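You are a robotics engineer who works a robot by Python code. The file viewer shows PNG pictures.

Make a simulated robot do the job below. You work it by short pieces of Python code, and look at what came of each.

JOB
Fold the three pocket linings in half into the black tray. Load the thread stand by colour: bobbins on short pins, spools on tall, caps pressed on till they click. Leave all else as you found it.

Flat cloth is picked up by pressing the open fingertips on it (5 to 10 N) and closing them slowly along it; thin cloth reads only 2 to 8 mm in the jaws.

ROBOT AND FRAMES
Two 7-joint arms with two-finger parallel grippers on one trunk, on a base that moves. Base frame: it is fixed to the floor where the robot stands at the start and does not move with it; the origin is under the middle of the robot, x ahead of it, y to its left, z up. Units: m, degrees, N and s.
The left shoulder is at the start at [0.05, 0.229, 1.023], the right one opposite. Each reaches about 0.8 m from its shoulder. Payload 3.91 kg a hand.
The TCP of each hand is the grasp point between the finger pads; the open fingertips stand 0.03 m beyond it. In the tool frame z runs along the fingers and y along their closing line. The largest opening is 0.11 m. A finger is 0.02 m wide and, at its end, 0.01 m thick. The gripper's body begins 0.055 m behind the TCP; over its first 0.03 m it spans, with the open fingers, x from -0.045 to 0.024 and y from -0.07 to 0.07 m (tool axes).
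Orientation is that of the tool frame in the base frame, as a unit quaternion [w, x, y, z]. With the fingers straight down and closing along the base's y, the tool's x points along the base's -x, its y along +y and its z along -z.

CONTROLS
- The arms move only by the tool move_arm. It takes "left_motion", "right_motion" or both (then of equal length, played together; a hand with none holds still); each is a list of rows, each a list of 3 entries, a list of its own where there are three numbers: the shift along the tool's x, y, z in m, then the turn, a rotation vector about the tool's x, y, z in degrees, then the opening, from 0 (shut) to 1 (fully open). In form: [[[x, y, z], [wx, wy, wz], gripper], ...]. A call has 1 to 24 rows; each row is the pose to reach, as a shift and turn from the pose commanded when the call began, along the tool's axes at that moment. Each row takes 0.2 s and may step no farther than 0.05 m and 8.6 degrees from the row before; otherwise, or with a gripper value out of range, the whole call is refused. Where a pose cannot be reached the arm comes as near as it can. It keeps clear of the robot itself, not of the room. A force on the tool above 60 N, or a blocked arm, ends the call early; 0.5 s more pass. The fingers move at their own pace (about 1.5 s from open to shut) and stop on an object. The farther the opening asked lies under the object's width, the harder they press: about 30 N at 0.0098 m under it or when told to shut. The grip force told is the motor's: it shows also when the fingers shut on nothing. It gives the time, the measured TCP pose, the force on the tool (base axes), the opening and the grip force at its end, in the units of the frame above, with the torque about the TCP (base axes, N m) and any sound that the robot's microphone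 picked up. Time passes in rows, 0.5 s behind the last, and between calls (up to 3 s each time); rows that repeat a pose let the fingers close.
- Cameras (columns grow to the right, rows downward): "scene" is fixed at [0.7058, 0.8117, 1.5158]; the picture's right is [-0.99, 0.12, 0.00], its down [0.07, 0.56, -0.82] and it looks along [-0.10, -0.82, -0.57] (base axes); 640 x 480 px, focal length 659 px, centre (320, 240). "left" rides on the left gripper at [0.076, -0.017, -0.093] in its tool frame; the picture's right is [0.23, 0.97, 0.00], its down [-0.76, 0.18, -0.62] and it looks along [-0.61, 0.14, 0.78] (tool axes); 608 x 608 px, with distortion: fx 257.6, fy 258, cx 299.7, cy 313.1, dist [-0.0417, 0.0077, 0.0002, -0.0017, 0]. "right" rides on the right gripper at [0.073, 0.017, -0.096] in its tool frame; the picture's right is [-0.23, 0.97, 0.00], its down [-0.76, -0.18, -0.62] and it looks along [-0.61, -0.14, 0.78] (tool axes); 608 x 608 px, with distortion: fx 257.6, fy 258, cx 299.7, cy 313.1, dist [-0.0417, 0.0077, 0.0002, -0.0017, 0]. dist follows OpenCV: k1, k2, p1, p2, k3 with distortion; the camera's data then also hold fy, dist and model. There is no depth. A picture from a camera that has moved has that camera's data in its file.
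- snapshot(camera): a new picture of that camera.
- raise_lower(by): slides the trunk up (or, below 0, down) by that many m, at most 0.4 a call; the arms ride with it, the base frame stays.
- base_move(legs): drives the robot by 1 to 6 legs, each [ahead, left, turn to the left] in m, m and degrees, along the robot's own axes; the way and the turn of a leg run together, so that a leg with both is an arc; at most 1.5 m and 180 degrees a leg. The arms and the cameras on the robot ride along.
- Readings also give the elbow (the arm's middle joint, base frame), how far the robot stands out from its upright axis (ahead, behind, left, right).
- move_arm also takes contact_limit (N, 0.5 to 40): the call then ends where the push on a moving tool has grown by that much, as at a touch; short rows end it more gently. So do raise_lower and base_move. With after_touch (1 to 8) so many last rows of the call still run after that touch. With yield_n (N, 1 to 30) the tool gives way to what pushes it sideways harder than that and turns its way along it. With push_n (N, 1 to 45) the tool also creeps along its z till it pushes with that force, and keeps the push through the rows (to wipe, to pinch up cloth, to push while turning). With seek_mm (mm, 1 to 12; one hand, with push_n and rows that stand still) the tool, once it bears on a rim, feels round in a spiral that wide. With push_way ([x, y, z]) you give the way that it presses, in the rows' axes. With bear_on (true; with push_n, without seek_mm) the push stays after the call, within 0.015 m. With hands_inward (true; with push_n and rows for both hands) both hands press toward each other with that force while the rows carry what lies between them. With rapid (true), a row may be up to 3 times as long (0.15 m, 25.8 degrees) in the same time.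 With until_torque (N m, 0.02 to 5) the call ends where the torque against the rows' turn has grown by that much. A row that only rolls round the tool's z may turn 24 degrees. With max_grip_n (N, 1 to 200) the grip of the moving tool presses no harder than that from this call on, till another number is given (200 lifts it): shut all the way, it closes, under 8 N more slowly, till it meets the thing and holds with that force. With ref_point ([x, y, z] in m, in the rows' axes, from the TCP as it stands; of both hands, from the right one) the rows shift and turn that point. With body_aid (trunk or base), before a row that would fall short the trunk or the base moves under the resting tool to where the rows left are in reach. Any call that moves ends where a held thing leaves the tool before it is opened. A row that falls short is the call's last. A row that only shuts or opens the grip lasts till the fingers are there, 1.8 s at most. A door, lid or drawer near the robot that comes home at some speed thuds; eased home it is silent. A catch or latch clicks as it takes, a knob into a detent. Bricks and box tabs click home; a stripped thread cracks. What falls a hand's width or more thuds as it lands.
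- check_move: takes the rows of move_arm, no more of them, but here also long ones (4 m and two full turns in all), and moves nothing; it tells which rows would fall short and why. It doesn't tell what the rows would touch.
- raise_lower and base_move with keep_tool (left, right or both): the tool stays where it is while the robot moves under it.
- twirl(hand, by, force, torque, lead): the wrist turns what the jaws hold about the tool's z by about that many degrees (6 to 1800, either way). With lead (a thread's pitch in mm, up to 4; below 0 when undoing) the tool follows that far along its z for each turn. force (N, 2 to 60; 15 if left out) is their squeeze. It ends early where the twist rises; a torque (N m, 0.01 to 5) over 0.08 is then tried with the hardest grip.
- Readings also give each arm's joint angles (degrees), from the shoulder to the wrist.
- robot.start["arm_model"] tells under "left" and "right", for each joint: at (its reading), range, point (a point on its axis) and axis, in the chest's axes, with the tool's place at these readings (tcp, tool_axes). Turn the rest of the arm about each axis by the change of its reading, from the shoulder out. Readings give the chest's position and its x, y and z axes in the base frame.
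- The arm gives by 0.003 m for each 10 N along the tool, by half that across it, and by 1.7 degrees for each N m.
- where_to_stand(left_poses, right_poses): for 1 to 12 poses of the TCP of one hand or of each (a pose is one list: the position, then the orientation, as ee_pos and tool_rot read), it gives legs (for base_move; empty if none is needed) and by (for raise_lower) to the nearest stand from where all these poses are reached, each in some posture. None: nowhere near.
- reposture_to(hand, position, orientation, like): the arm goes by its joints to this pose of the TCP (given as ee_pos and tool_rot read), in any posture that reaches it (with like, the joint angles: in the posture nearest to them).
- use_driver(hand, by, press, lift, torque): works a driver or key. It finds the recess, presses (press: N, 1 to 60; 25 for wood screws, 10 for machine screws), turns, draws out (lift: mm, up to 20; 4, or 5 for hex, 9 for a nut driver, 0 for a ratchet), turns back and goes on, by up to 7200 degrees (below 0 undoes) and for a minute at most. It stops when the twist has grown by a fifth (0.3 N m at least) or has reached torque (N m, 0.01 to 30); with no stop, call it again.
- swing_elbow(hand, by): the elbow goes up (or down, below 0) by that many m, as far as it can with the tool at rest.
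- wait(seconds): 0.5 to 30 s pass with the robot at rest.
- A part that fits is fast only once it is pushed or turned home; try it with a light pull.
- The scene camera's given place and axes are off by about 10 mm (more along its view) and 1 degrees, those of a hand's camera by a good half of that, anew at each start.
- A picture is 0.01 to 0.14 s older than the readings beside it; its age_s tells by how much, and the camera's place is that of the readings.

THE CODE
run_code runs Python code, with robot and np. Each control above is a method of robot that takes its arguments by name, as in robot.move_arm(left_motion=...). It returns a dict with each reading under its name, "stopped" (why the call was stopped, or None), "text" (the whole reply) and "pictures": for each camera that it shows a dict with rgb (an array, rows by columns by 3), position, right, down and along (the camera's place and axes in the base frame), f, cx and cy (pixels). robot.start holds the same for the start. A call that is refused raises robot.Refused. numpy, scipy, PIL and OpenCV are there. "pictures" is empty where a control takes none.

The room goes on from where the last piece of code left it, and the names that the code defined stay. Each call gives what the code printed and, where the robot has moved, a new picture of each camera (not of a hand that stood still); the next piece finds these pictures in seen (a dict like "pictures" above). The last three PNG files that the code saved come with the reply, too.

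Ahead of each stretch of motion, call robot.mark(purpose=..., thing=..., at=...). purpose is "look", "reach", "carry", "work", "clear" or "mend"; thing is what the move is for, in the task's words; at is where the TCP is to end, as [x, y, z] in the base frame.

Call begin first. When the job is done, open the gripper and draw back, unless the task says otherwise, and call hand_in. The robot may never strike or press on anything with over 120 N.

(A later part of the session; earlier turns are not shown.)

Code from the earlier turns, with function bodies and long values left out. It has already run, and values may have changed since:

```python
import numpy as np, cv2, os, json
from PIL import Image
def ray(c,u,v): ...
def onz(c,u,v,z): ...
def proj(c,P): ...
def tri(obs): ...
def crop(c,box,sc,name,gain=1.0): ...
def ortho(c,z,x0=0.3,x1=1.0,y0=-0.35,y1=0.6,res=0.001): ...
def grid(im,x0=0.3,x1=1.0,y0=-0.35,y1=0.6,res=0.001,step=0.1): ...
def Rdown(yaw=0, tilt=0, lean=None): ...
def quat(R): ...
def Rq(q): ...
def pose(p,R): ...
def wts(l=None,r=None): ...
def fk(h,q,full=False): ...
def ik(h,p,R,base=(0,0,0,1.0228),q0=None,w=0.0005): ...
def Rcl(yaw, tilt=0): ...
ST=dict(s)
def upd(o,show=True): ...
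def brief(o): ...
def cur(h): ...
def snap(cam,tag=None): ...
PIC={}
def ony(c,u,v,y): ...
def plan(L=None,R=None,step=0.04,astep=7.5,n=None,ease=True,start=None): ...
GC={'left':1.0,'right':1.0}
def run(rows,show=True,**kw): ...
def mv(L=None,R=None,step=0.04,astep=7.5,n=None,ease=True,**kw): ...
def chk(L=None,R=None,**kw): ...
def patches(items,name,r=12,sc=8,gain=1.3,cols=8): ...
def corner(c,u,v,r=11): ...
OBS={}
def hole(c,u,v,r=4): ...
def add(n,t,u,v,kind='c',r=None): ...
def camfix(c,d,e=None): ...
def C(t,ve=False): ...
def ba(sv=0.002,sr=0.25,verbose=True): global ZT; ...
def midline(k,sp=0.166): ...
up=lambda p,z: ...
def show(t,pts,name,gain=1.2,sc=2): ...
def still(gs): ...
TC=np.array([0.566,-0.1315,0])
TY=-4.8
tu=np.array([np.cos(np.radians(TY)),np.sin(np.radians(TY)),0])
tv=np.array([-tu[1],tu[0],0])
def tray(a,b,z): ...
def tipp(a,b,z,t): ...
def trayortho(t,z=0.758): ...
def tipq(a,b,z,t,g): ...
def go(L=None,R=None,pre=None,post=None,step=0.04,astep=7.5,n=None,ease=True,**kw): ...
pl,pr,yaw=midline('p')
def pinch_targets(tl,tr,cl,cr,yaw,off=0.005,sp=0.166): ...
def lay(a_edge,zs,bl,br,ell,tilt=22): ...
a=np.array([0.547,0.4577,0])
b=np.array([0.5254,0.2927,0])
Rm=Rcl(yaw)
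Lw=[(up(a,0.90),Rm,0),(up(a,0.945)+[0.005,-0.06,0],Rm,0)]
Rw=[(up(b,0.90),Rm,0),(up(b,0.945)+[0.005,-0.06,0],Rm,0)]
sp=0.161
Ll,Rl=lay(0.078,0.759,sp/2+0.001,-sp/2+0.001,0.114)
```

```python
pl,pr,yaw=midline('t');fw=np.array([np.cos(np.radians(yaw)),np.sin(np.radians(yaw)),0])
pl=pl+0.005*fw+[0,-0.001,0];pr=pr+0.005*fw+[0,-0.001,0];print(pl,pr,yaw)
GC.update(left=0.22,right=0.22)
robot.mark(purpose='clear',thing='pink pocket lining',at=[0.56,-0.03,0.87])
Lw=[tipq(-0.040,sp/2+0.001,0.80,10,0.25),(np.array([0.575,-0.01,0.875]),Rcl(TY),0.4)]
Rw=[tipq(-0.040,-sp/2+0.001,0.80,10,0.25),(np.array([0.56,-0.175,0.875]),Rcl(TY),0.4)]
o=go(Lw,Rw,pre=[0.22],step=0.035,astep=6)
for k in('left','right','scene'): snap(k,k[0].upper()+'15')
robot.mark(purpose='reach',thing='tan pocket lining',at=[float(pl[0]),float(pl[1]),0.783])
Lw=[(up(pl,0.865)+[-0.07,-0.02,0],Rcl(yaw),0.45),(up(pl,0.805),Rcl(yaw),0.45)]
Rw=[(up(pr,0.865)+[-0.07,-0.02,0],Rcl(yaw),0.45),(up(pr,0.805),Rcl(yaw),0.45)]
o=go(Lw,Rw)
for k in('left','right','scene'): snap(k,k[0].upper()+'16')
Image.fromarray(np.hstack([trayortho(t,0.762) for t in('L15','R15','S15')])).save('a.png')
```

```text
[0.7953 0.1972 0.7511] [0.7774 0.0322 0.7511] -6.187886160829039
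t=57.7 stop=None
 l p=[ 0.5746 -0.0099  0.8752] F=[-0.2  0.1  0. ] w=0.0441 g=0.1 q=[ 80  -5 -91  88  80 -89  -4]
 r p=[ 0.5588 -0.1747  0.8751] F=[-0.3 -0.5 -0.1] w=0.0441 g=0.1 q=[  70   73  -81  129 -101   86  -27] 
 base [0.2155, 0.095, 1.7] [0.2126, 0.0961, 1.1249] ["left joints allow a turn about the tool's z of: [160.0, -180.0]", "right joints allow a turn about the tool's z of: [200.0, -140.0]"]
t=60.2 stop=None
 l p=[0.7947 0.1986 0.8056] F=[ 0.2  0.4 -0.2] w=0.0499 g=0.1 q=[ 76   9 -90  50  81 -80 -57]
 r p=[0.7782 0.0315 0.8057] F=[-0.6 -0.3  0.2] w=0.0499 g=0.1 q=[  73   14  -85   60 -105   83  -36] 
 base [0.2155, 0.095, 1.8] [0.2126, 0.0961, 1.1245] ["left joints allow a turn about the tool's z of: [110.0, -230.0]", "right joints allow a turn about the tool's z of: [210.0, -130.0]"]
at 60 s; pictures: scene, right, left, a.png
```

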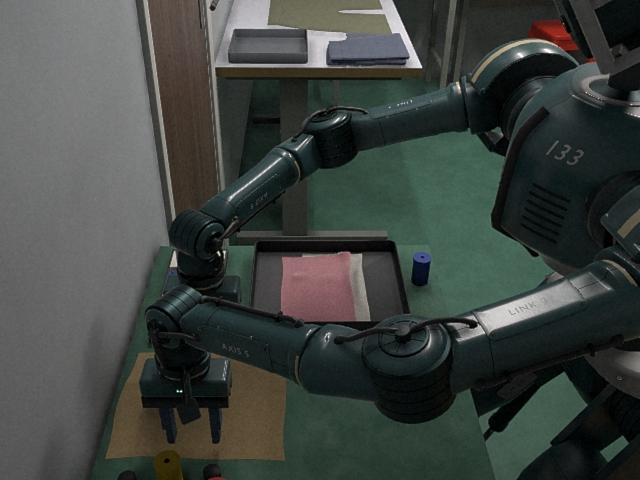

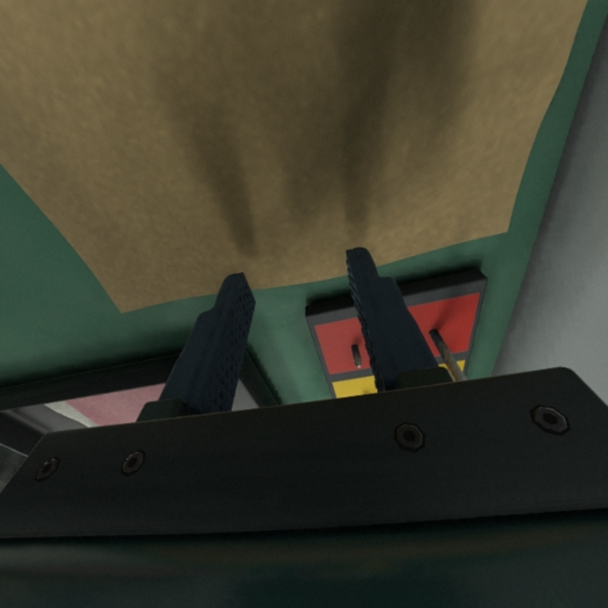

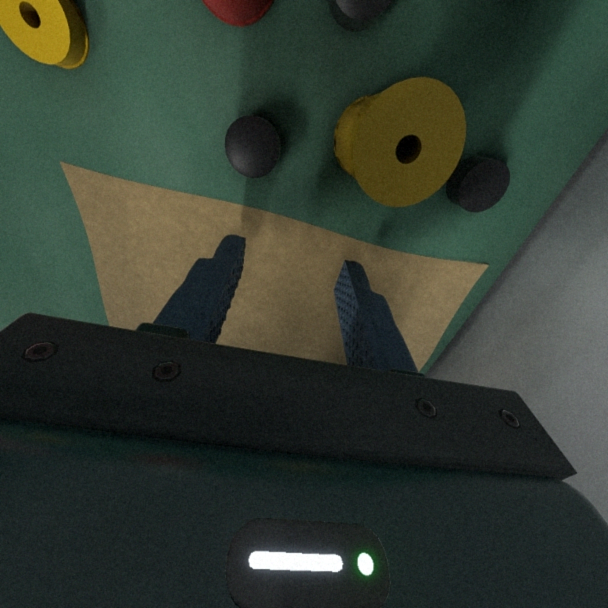

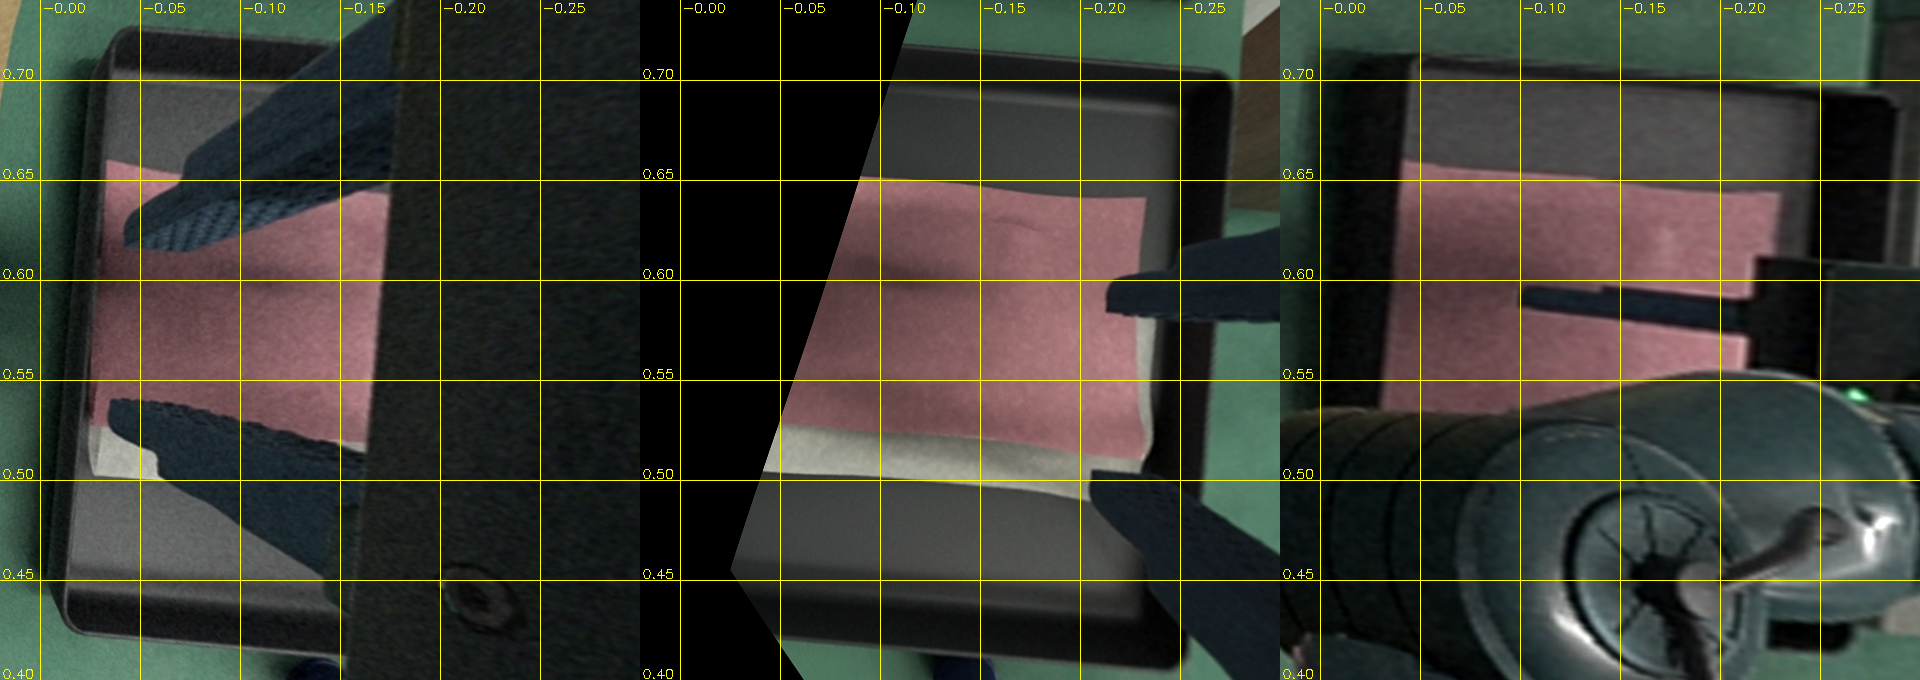

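```python
def enh(im):
    g=im.astype(np.float32).mean(-1);g=cv2.GaussianBlur(g,(0,0),1.5);b=cv2.GaussianBlur(g,(0,0),12)
    return np.clip(128+(g-b)*14,0,255).astype(np.uint8)
Image.fromarray(np.hstack([enh(ortho(C(t),0.762,0.48,0.70,-0.26,0.0,0.0004)) for t in('R15','L14','R14')])).save('a.png')
items=[]
for n,u,v in[('t_nl',60,161),('t_fl',489,265)]: add(n,'L16',u,v,r=9)
for n,u,v in[('t_nr',122,313),('t_fr',507,232)]: add(n,'R16',u,v,r=9)
add('spY','L16',408.5,149,'h',20)
patches(items,'b.png',r=20,sc=5)
pl,pr=pinch_targets('L16','R16',(OBS['t_nl']['L16'],OBS['t_fl']['L16']),(OBS['t_nr']['R16'],OBS['t_fr']['R16']),yaw,off=0.0015)
print(pl,pr)
```

```text
L16 [0.6727 0.2301 0.752 ] [0.918  0.2025 0.752 ] 0.2468035804503838 mid in tool [ 0.0174 -0.0012  0.0537]
R16 [0.6518 0.0312 0.752 ] [0.8944 0.0048 0.752 ] 0.2439640697665938 mid in tool [-0.014  -0.0038  0.0537]
[0.7949 0.1973 0.8056] [0.7758 0.0305 0.8057]
at 60 s; pictures: a.png, b.png
```

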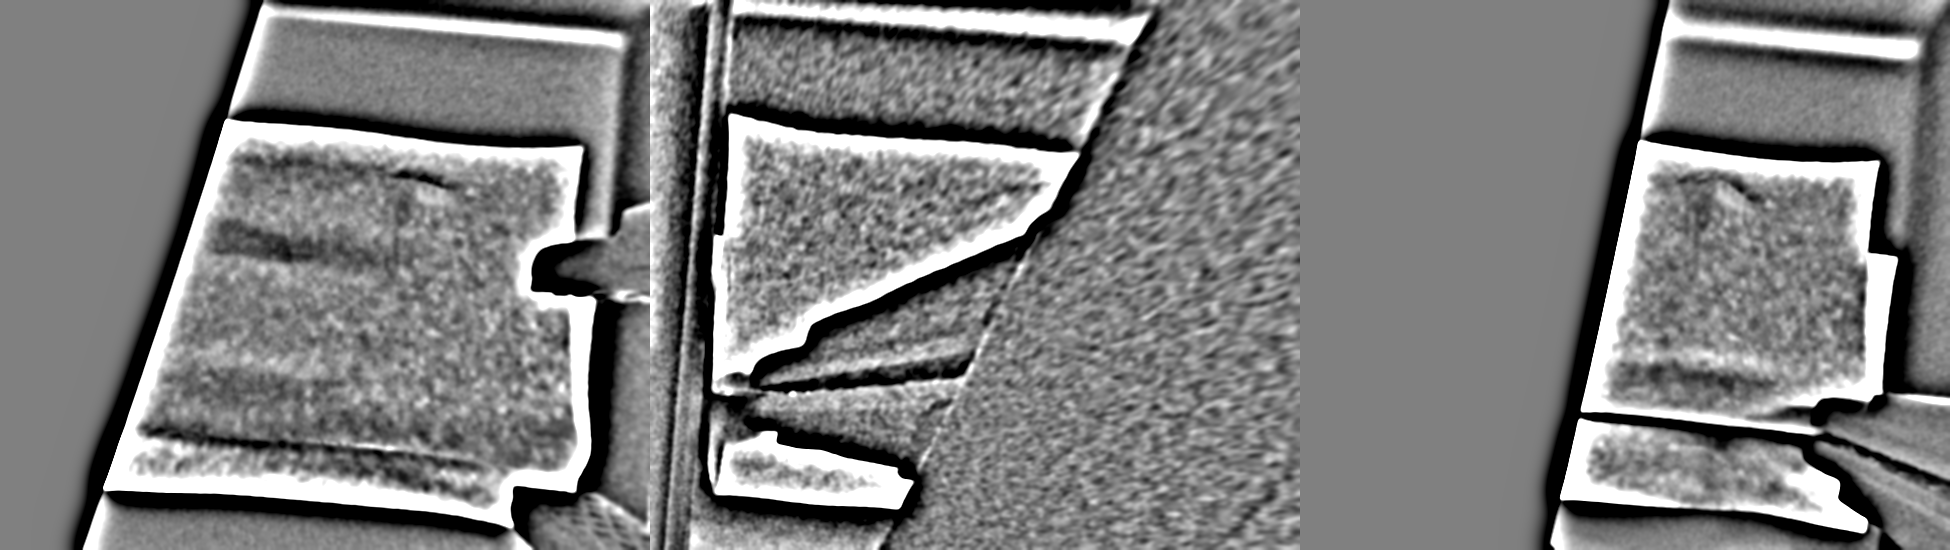

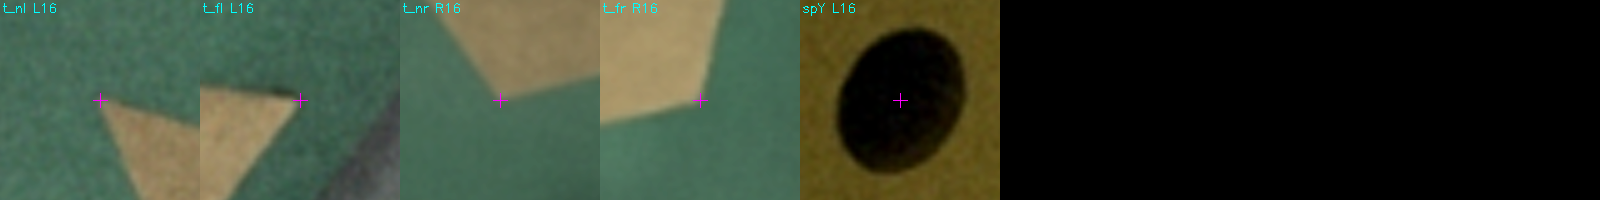

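```python
cl,cr=C('L16'),C('R16')
pl=cl['tcp']+cl['R']@np.array([-0.005,0.0003,0]);pr=cr['tcp']+cr['R']@np.array([0.002,-0.0023,0]);print(pl,pr)
o=go([(up(pl,0.788),Rcl(yaw),0.45)],[(up(pr,0.788),Rcl(yaw),0.45)],step=0.012)
robot.mark(purpose='work',thing='tan pocket lining',at=[float(pl[0]),float(pl[1]),0.783])
o=run(dict(left_motion=still([0.45]*4),right_motion=still([0.45]*4)),push_n=7)
if min(ST['left_wrist_force'][2],ST['right_wrist_force'][2])>4.5:
    gs=[0.41,0.37,0.33,0.29,0.25,0.21,0.17,0.13,0,0]
    o=run(dict(left_motion=still(gs),right_motion=still(gs)),push_n=7)
for k in('left','right','scene'): snap(k,k[0].upper()+'17')
```

```text
[0.7945 0.1936 0.8056] [0.7761 0.0337 0.8057]
t=61.3 stop=None
 l p=[0.7948 0.1937 0.788 ] F=[-0.2 -0.1 -0.2] w=0.0499 g=0.0 q=[ 75   8 -90  47  80 -78 -58]
 r p=[0.7762 0.0339 0.7874] F=[-0.4 -0.7 -0.1] w=0.0499 g=0.1 q=[  72   13  -85   59 -106   81  -36] 
 base [0.2155, 0.095, 1.8] [0.2126, 0.0961, 1.1245] ["left joints allow a turn about the tool's z of: [110.0, -230.0]", "right joints allow a turn about the tool's z of: [210.0, -130.0]"]
t=62.3 stop=None
 l p=[0.7947 0.194  0.7835] F=[-1.3  1.1  8.7] w=0.0499 g=0.2 q=[ 74   7 -90  46  80 -78 -58]
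 r p=[0.7767 0.0334 0.782 ] F=[ 0.1 -0.9  6.7] w=0.0499 g=0.0 q=[  71   13  -85   57 -106   80  -37] 
 base [0.2155, 0.095, 1.8] [0.2112, 0.0957, 1.1249] ["left joints allow a turn about the tool's z of: [110.0, -230.0]", "right joints allow a turn about the tool's z of: [210.0, -130.0]"]
t=70.6 stop=None
 l p=[0.7941 0.1931 0.7834] F=[-0.1  0.   5.5] w=0.0070 g=14.5 q=[ 74   8 -90  46  80 -78 -58]
 r p=[0.7765 0.0339 0.782 ] F=[-0.9  0.2  8.9] w=0.0082 g=10.9 q=[  71   13  -86   57 -106   80  -37] 
 base [0.2155, 0.095, 1.8] [0.2112, 0.0958, 1.1247] ["left joints allow a turn about the tool's z of: [110.0, -230.0]", "right joints allow a turn about the tool's z of: [210.0, -130.0]"]
at 71 s; pictures: scene, right, left
```

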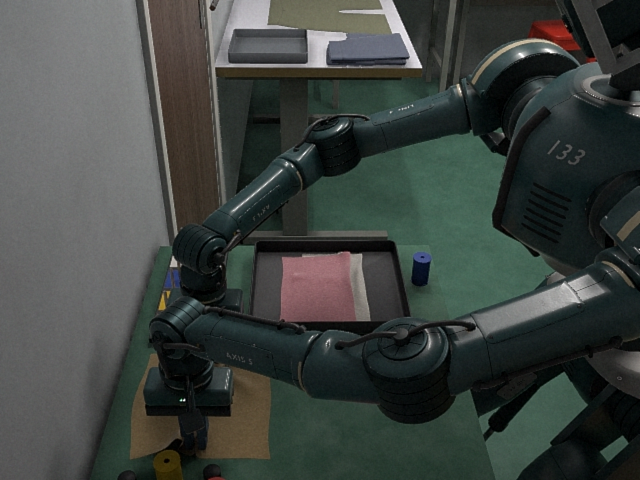

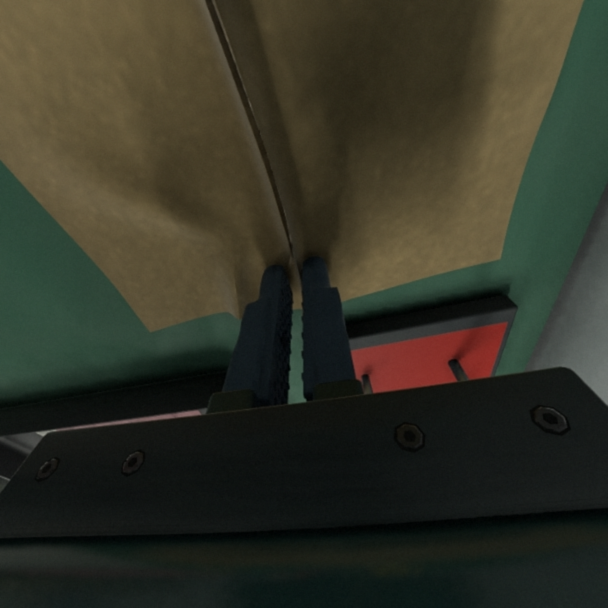

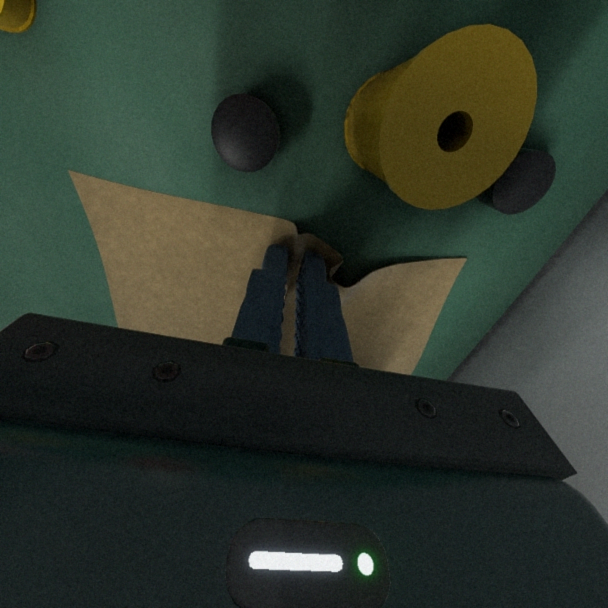

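```python
for t,a,b in(('L17',(68,170),(467,258)),('R17',(150,332),(501,259))):
    c=C(t);A=onz(c,*corner(c,*a,9),0.752);B=onz(c,*corner(c,*b,9),0.752);print(t,c['R'].T@(A-c['tcp']),c['R'].T@(B-c['tcp']))
crop(PIC['L17'],(230,190,430,370),6,'a.png',2.0)
crop(PIC['R17'],(140,100,400,400),4,'b.png',2.0)
crop(PIC['S17'],(110,380,290,480),7,'c.png',2.0)
```

```text
L17 [ 0.0221 -0.1046  0.0307] [0.0242 0.0873 0.0318]
R17 [-0.0168 -0.0935  0.0301] [-0.0137  0.1002  0.0298]
at 71 s; pictures: a.png, b.png, c.png
```

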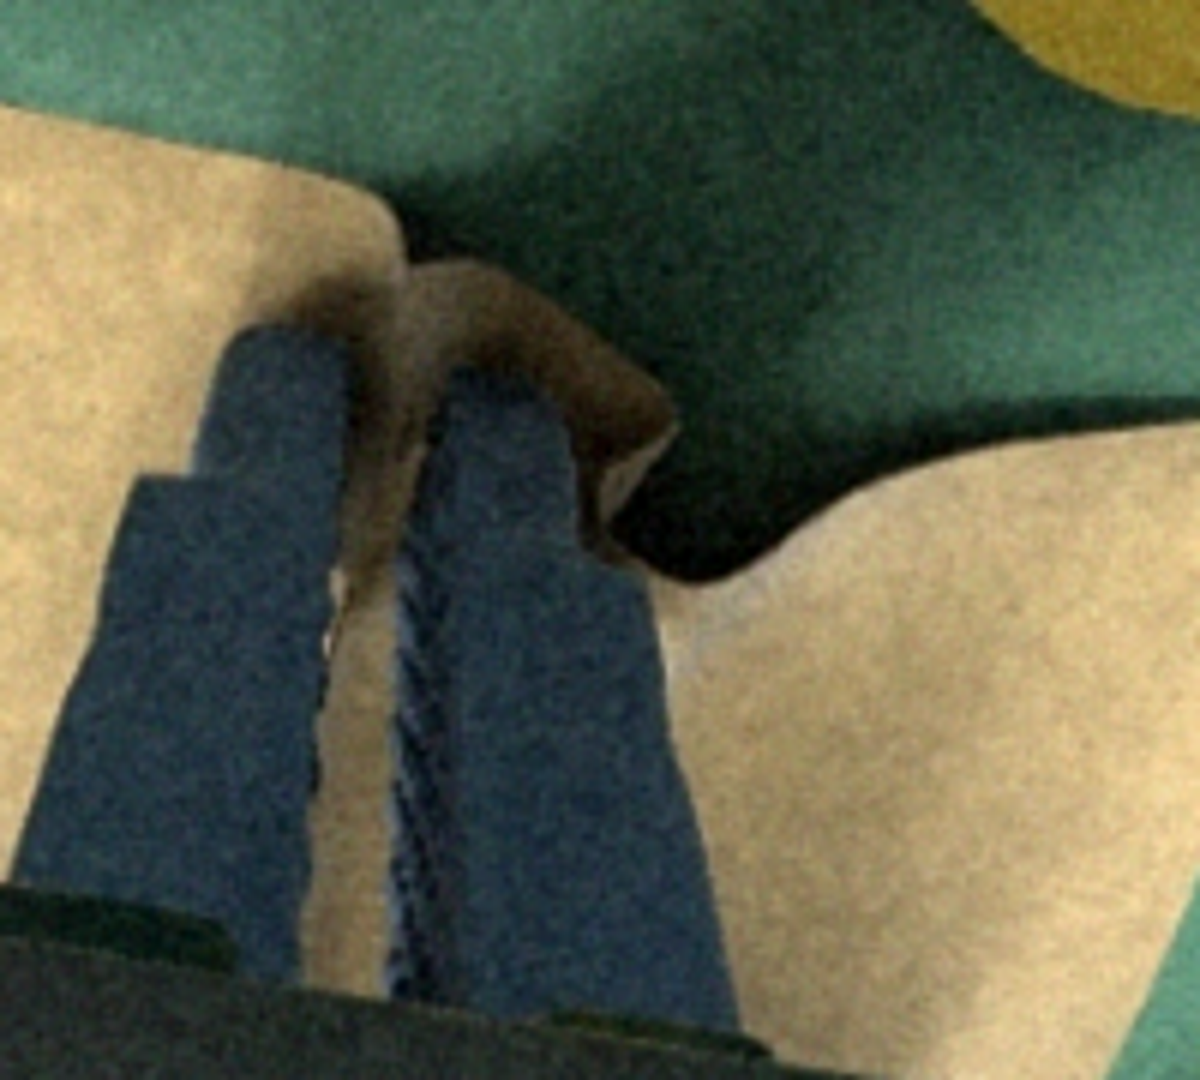

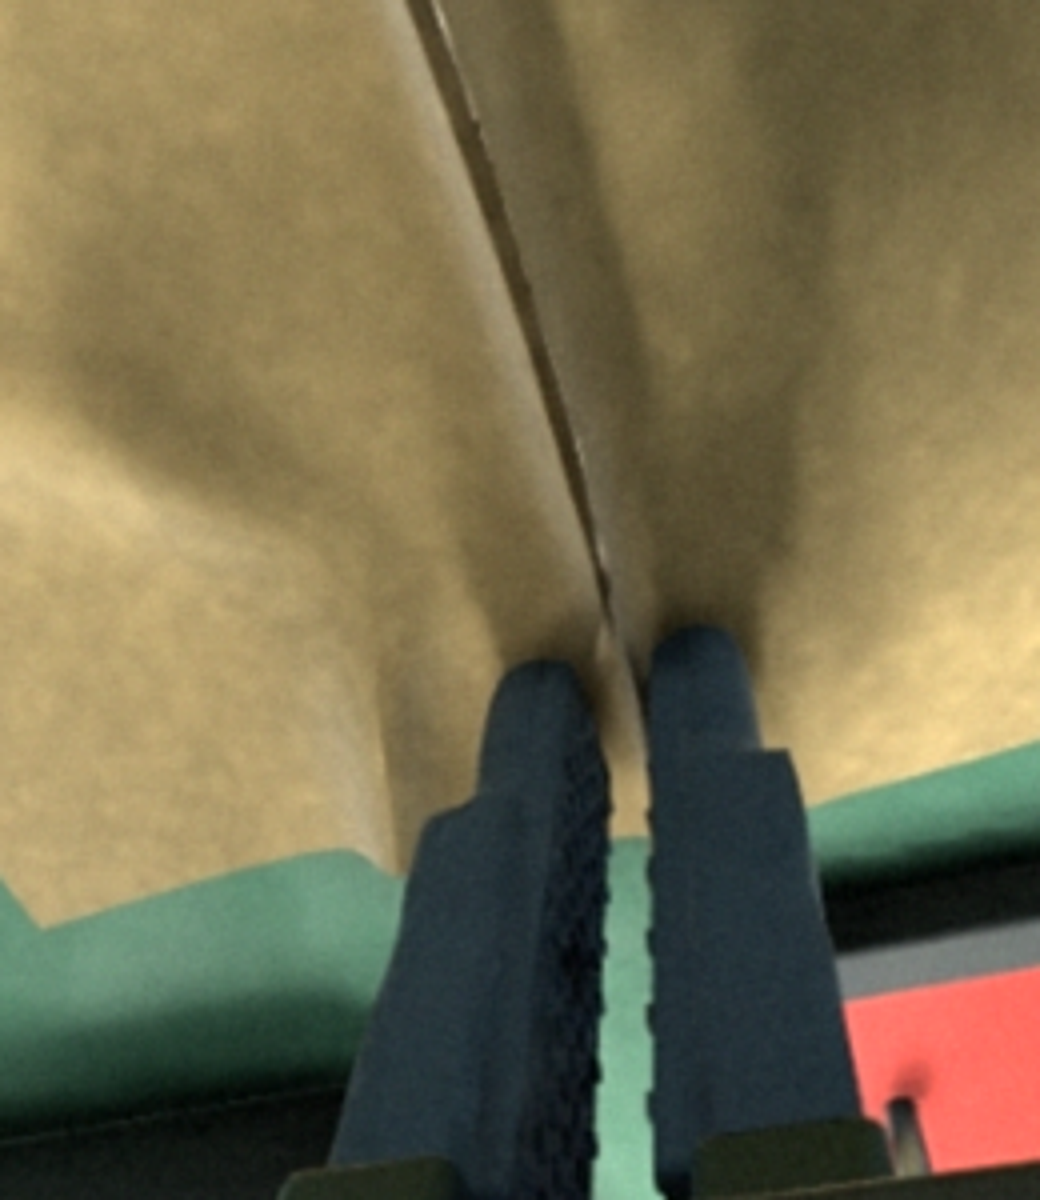

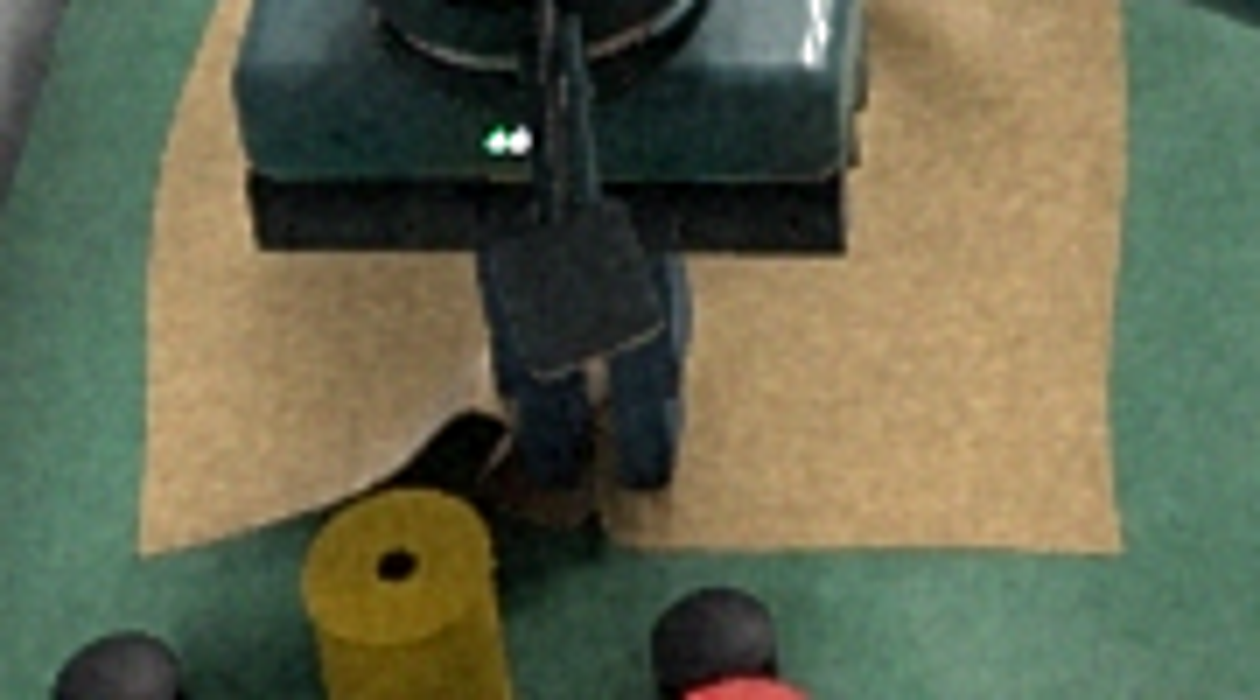

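```python
a=np.array([0.7945,0.1936,0]);b=np.array([0.7762,0.0337,0]);sp=0.161
Ll,Rl=lay(0.070,0.764,sp/2+0.000,-sp/2+0.000,0.108)
Rm=Rcl(yaw);dz=np.array([0,0,0.003])
Lw=[(up(a,0.89)+[-0.005,0,0],Rm,0),(up(a,0.945)+[-0.05,-0.02,0],Rm,0),(Ll[0][0]+dz,Ll[0][1],0)]
Rw=[(up(b,0.89)+[-0.005,0,0],Rm,0),(up(b,0.945)+[-0.05,-0.02,0],Rm,0),(Rl[0][0]+dz,Rl[0][1],0)]
robot.mark(purpose='carry',thing='tan pocket lining',at=[float(x) for x in Ll[-1][0]])
o=go(Lw,Rw,step=0.026)
for k in('left','right','scene'): snap(k,k[0].upper()+'18')
crop(PIC['L18'],(240,150,360,280),7,'a.png',2.0)
crop(PIC['S18'],(230,200,330,340),7,'c.png',2.0)
```

```text
t=74.8 stop=None
 l p=[ 0.6682 -0.0599  0.9381] F=[ 0.1  0.3 -0.6] w=0.0020 g=30.3 q=[ 87 -20 -84  51  84 -94 -26]
 r p=[ 0.6529 -0.2196  0.9382] F=[-0.3 -0.6 -0.3] w=0.0020 g=30.3 q=[ 78  67 -74 108 -93  95 -43] 
 base [0.2155, 0.095, 1.8] [0.2126, 0.0961, 1.1243] ["left joints allow a turn about the tool's z of: [140.0, -200.0]", "right joints allow a turn about the tool's z of: [210.0, -130.0]"]
at 75 s; pictures: scene, right, left, a.png, c.png
```

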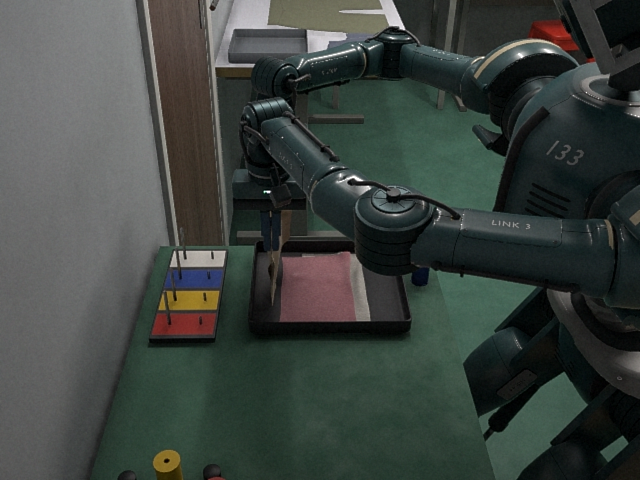

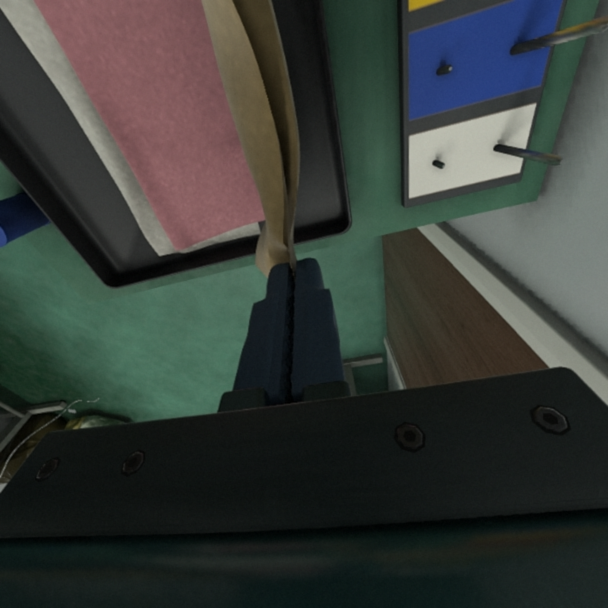

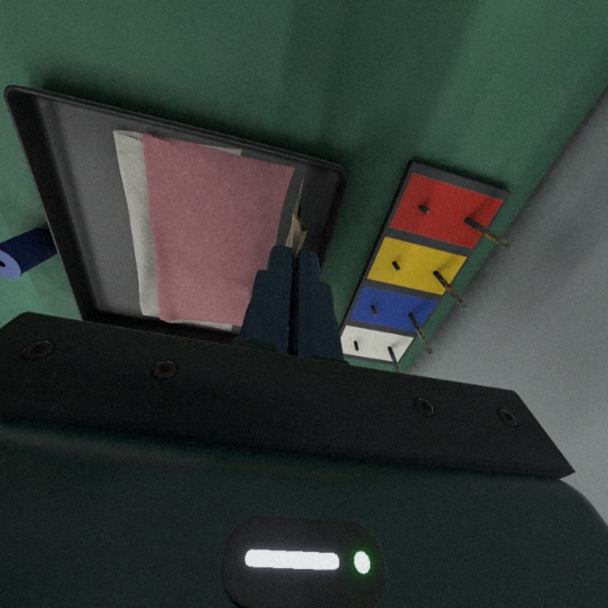

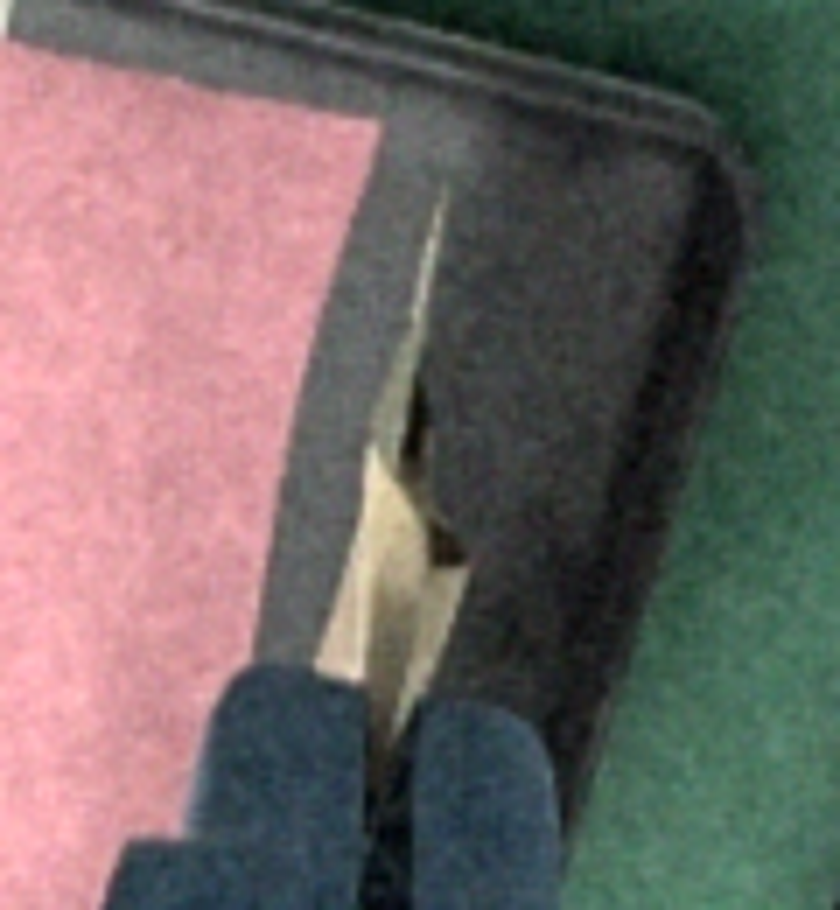

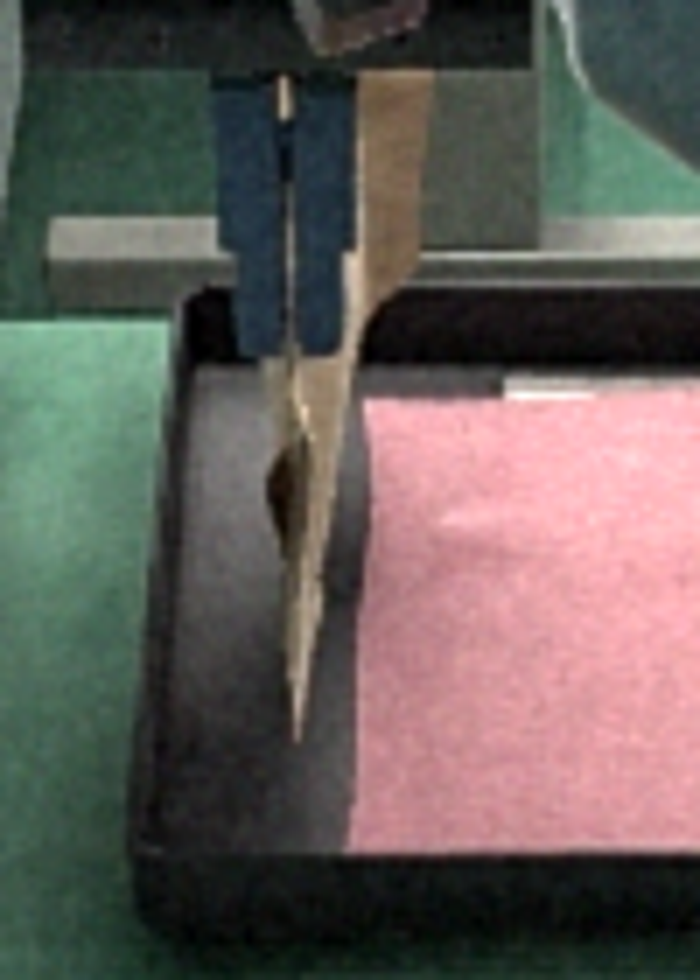

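```python
p,e=tri([(C('S18'),272,305.6),(C('L18'),303.2,176)]);print(p,e);ell=float(np.clip(cur('left')[0][2]-0.03-p[2],0.095,0.11));print(ell)
sp=0.162
Ll,Rl=lay(0.066,0.764,sp/2+0.000,-sp/2+0.000,ell)
o=go(Ll[1:],Rl[1:],step=0.016,astep=4)
for k in('left','right','scene'): snap(k,k[0].upper()+'19')
crop(PIC['L19'],(260,190,460,380),5,'a.png',1.6)
crop(PIC['S19'],(240,230,380,340),7,'c.png',1.4)
```

```text
[ 0.6706 -0.0352  0.8031] [0.0006499672275066269, 0.0006499672275067113]
0.10496741080934191
t=78.2 stop=None
 l p=[ 0.5246 -0.0475  0.8002] F=[0.  0.5 0.1] w=0.0020 g=29.9 q=[  76  -15 -108   94   54  -84   21]
 r p=[ 0.51   -0.2085  0.8015] F=[-0.4 -0.7 -0.2] w=0.0020 g=29.4 q=[  50   88  -91  142 -148   61  -12] 
 base [0.2155, 0.095, 1.8] [0.2125, 0.0961, 1.1242] ["left joints allow a turn about the tool's z of: [200.0, -190.0]", "right joints allow a turn about the tool's z of: [180.0, -160.0]"]
at 78 s; pictures: scene, right, left, a.png, c.png
```

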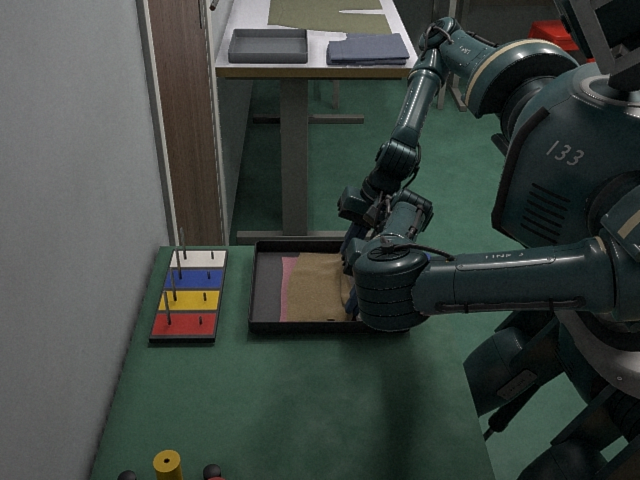

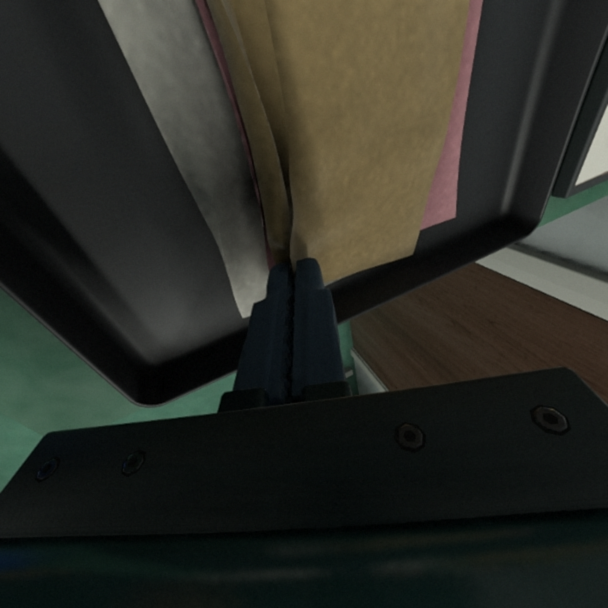

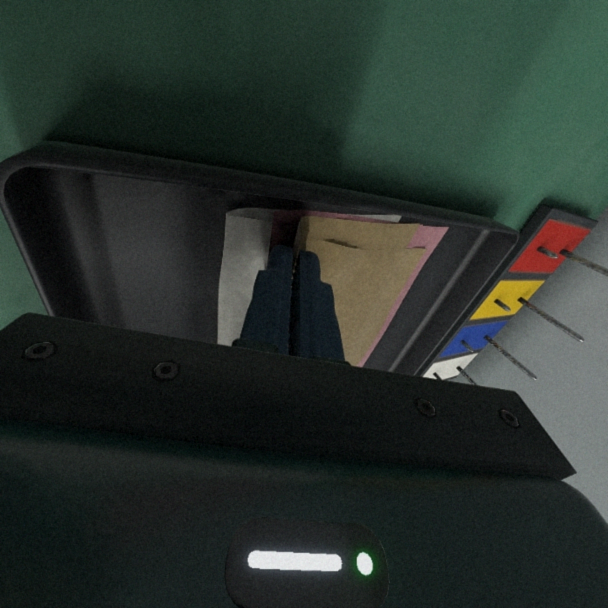

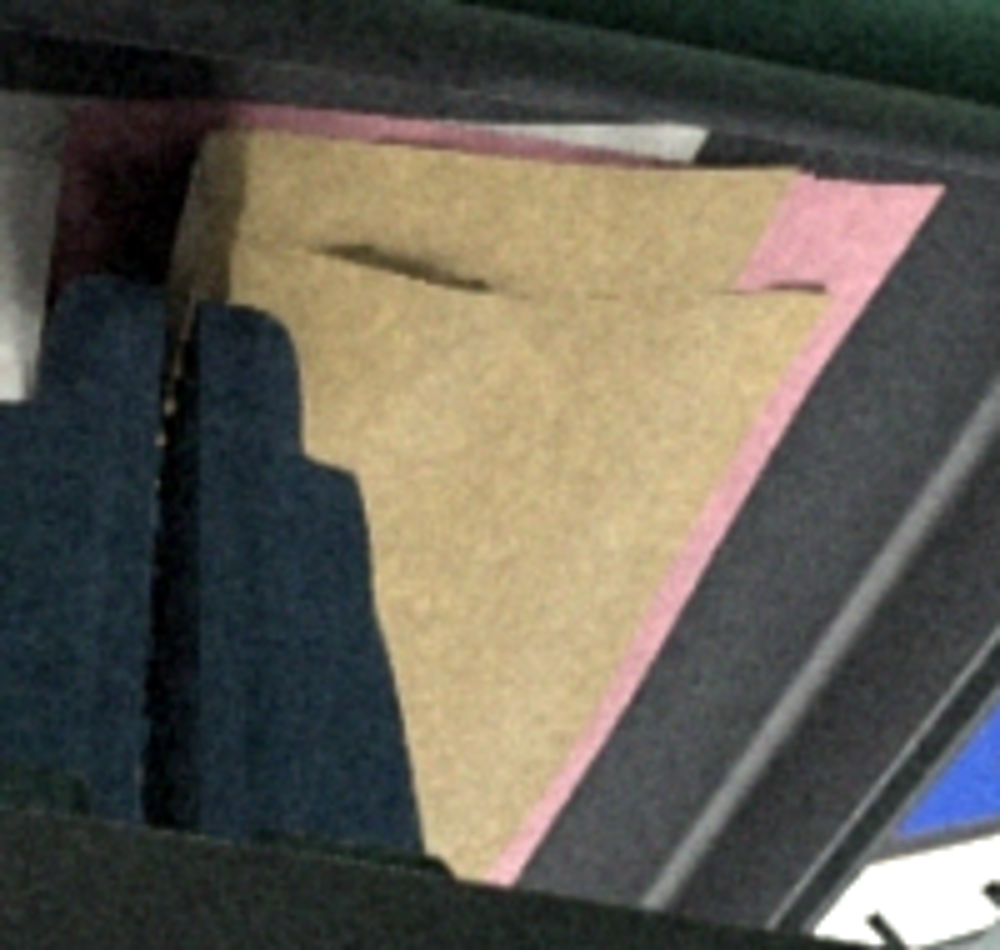

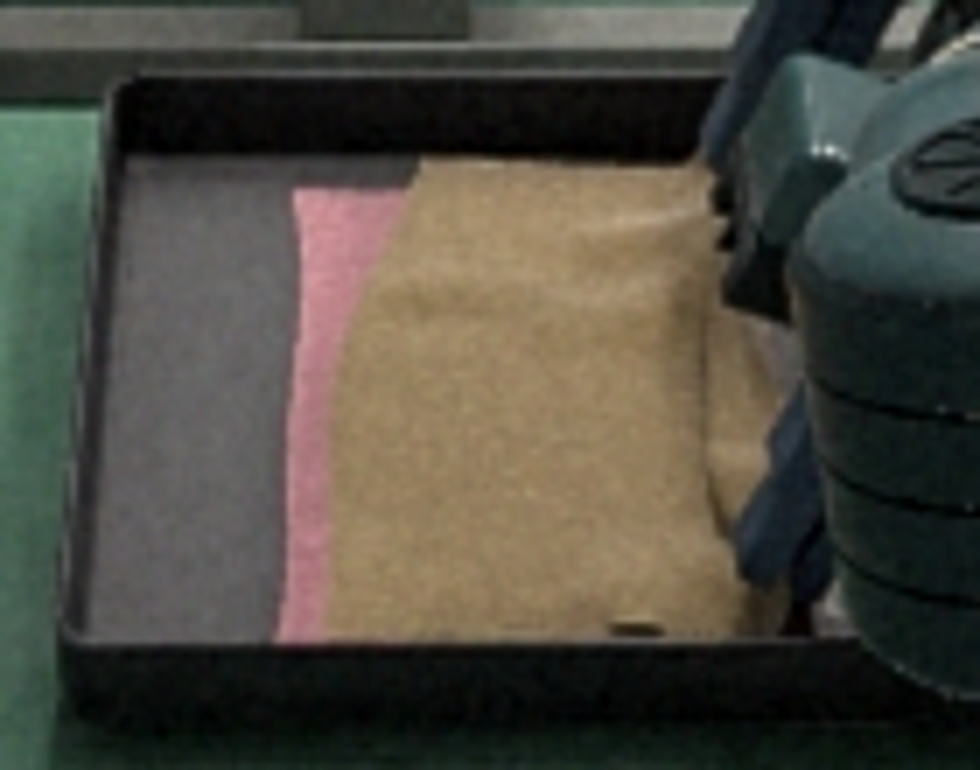

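```python
items=[]
def cc(t,u,v,r=6):
    p=corner(PIC[t],u,v,r);items.append((t,PIC[t],*p));return (C(t),*p)
def ab(p): d=p-TC;return np.array([d@tu,d@tv,p[2]])
for name,obs in {'w top L':[('L13',259,173),('L9',436,246),('L8',449,253)],'w bot L':[('L13',236,148),('L9',423,222),('L18',241,150)],'w top R':[('R13',254,231),('R9',447,243),('S11',302,254)]}.items():
    ob=[cc(*o) for o in obs];p,e=tri(ob);print(name,ab(p),np.round(e,4),[ab(onz(*o,0.757))[:2] for o in ob])
for name,o in {'t top L':('L19',426,248),'t bot L':('L19',420,223),'t top R':('R19',414,257),'t top R s':('S19',300,252)}.items():
    o=cc(*o,5);print(name,ab(onz(*o,0.764)),ab(onz(*o,0.769)))
patches(items,'a.png',r=16,sc=6,gain=1.5)
crop(PIC['L13'],(90,110,280,340),5,'b.png',1.3)
crop(PIC['R13'],(100,130,280,280),6,'c.png',1.3)
```

```text
w top L [0.0616 0.0921 0.7564] [0.0024 0.0003 0.0021] [array([0.0612, 0.0899]), array([0.0606, 0.0927]), array([0.0604, 0.0946])]
w bot L [0.038  0.1072 0.7568] [0.0006 0.001  0.0004] [array([0.0381, 0.1066]), array([0.0378, 0.1083]), array([0.0379, 0.1069])]
w top R [ 0.046  -0.111   0.7544] [0.0013 0.0006 0.0016] [array([ 0.048 , -0.1101]), array([ 0.0432, -0.1083]), array([ 0.0446, -0.1085])]
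t top L [0.0664 0.0915 0.764 ] [0.0595 0.0937 0.769 ]
t bot L [0.0456 0.107  0.764 ] [0.0395 0.1085 0.769 ]
t top R [ 0.0425 -0.1063  0.764 ] [ 0.0381 -0.1026  0.769 ]
t top R s [ 0.0477 -0.1035  0.764 ] [ 0.0478 -0.0965  0.769 ]
at 78 s; pictures: a.png, b.png, c.png
```

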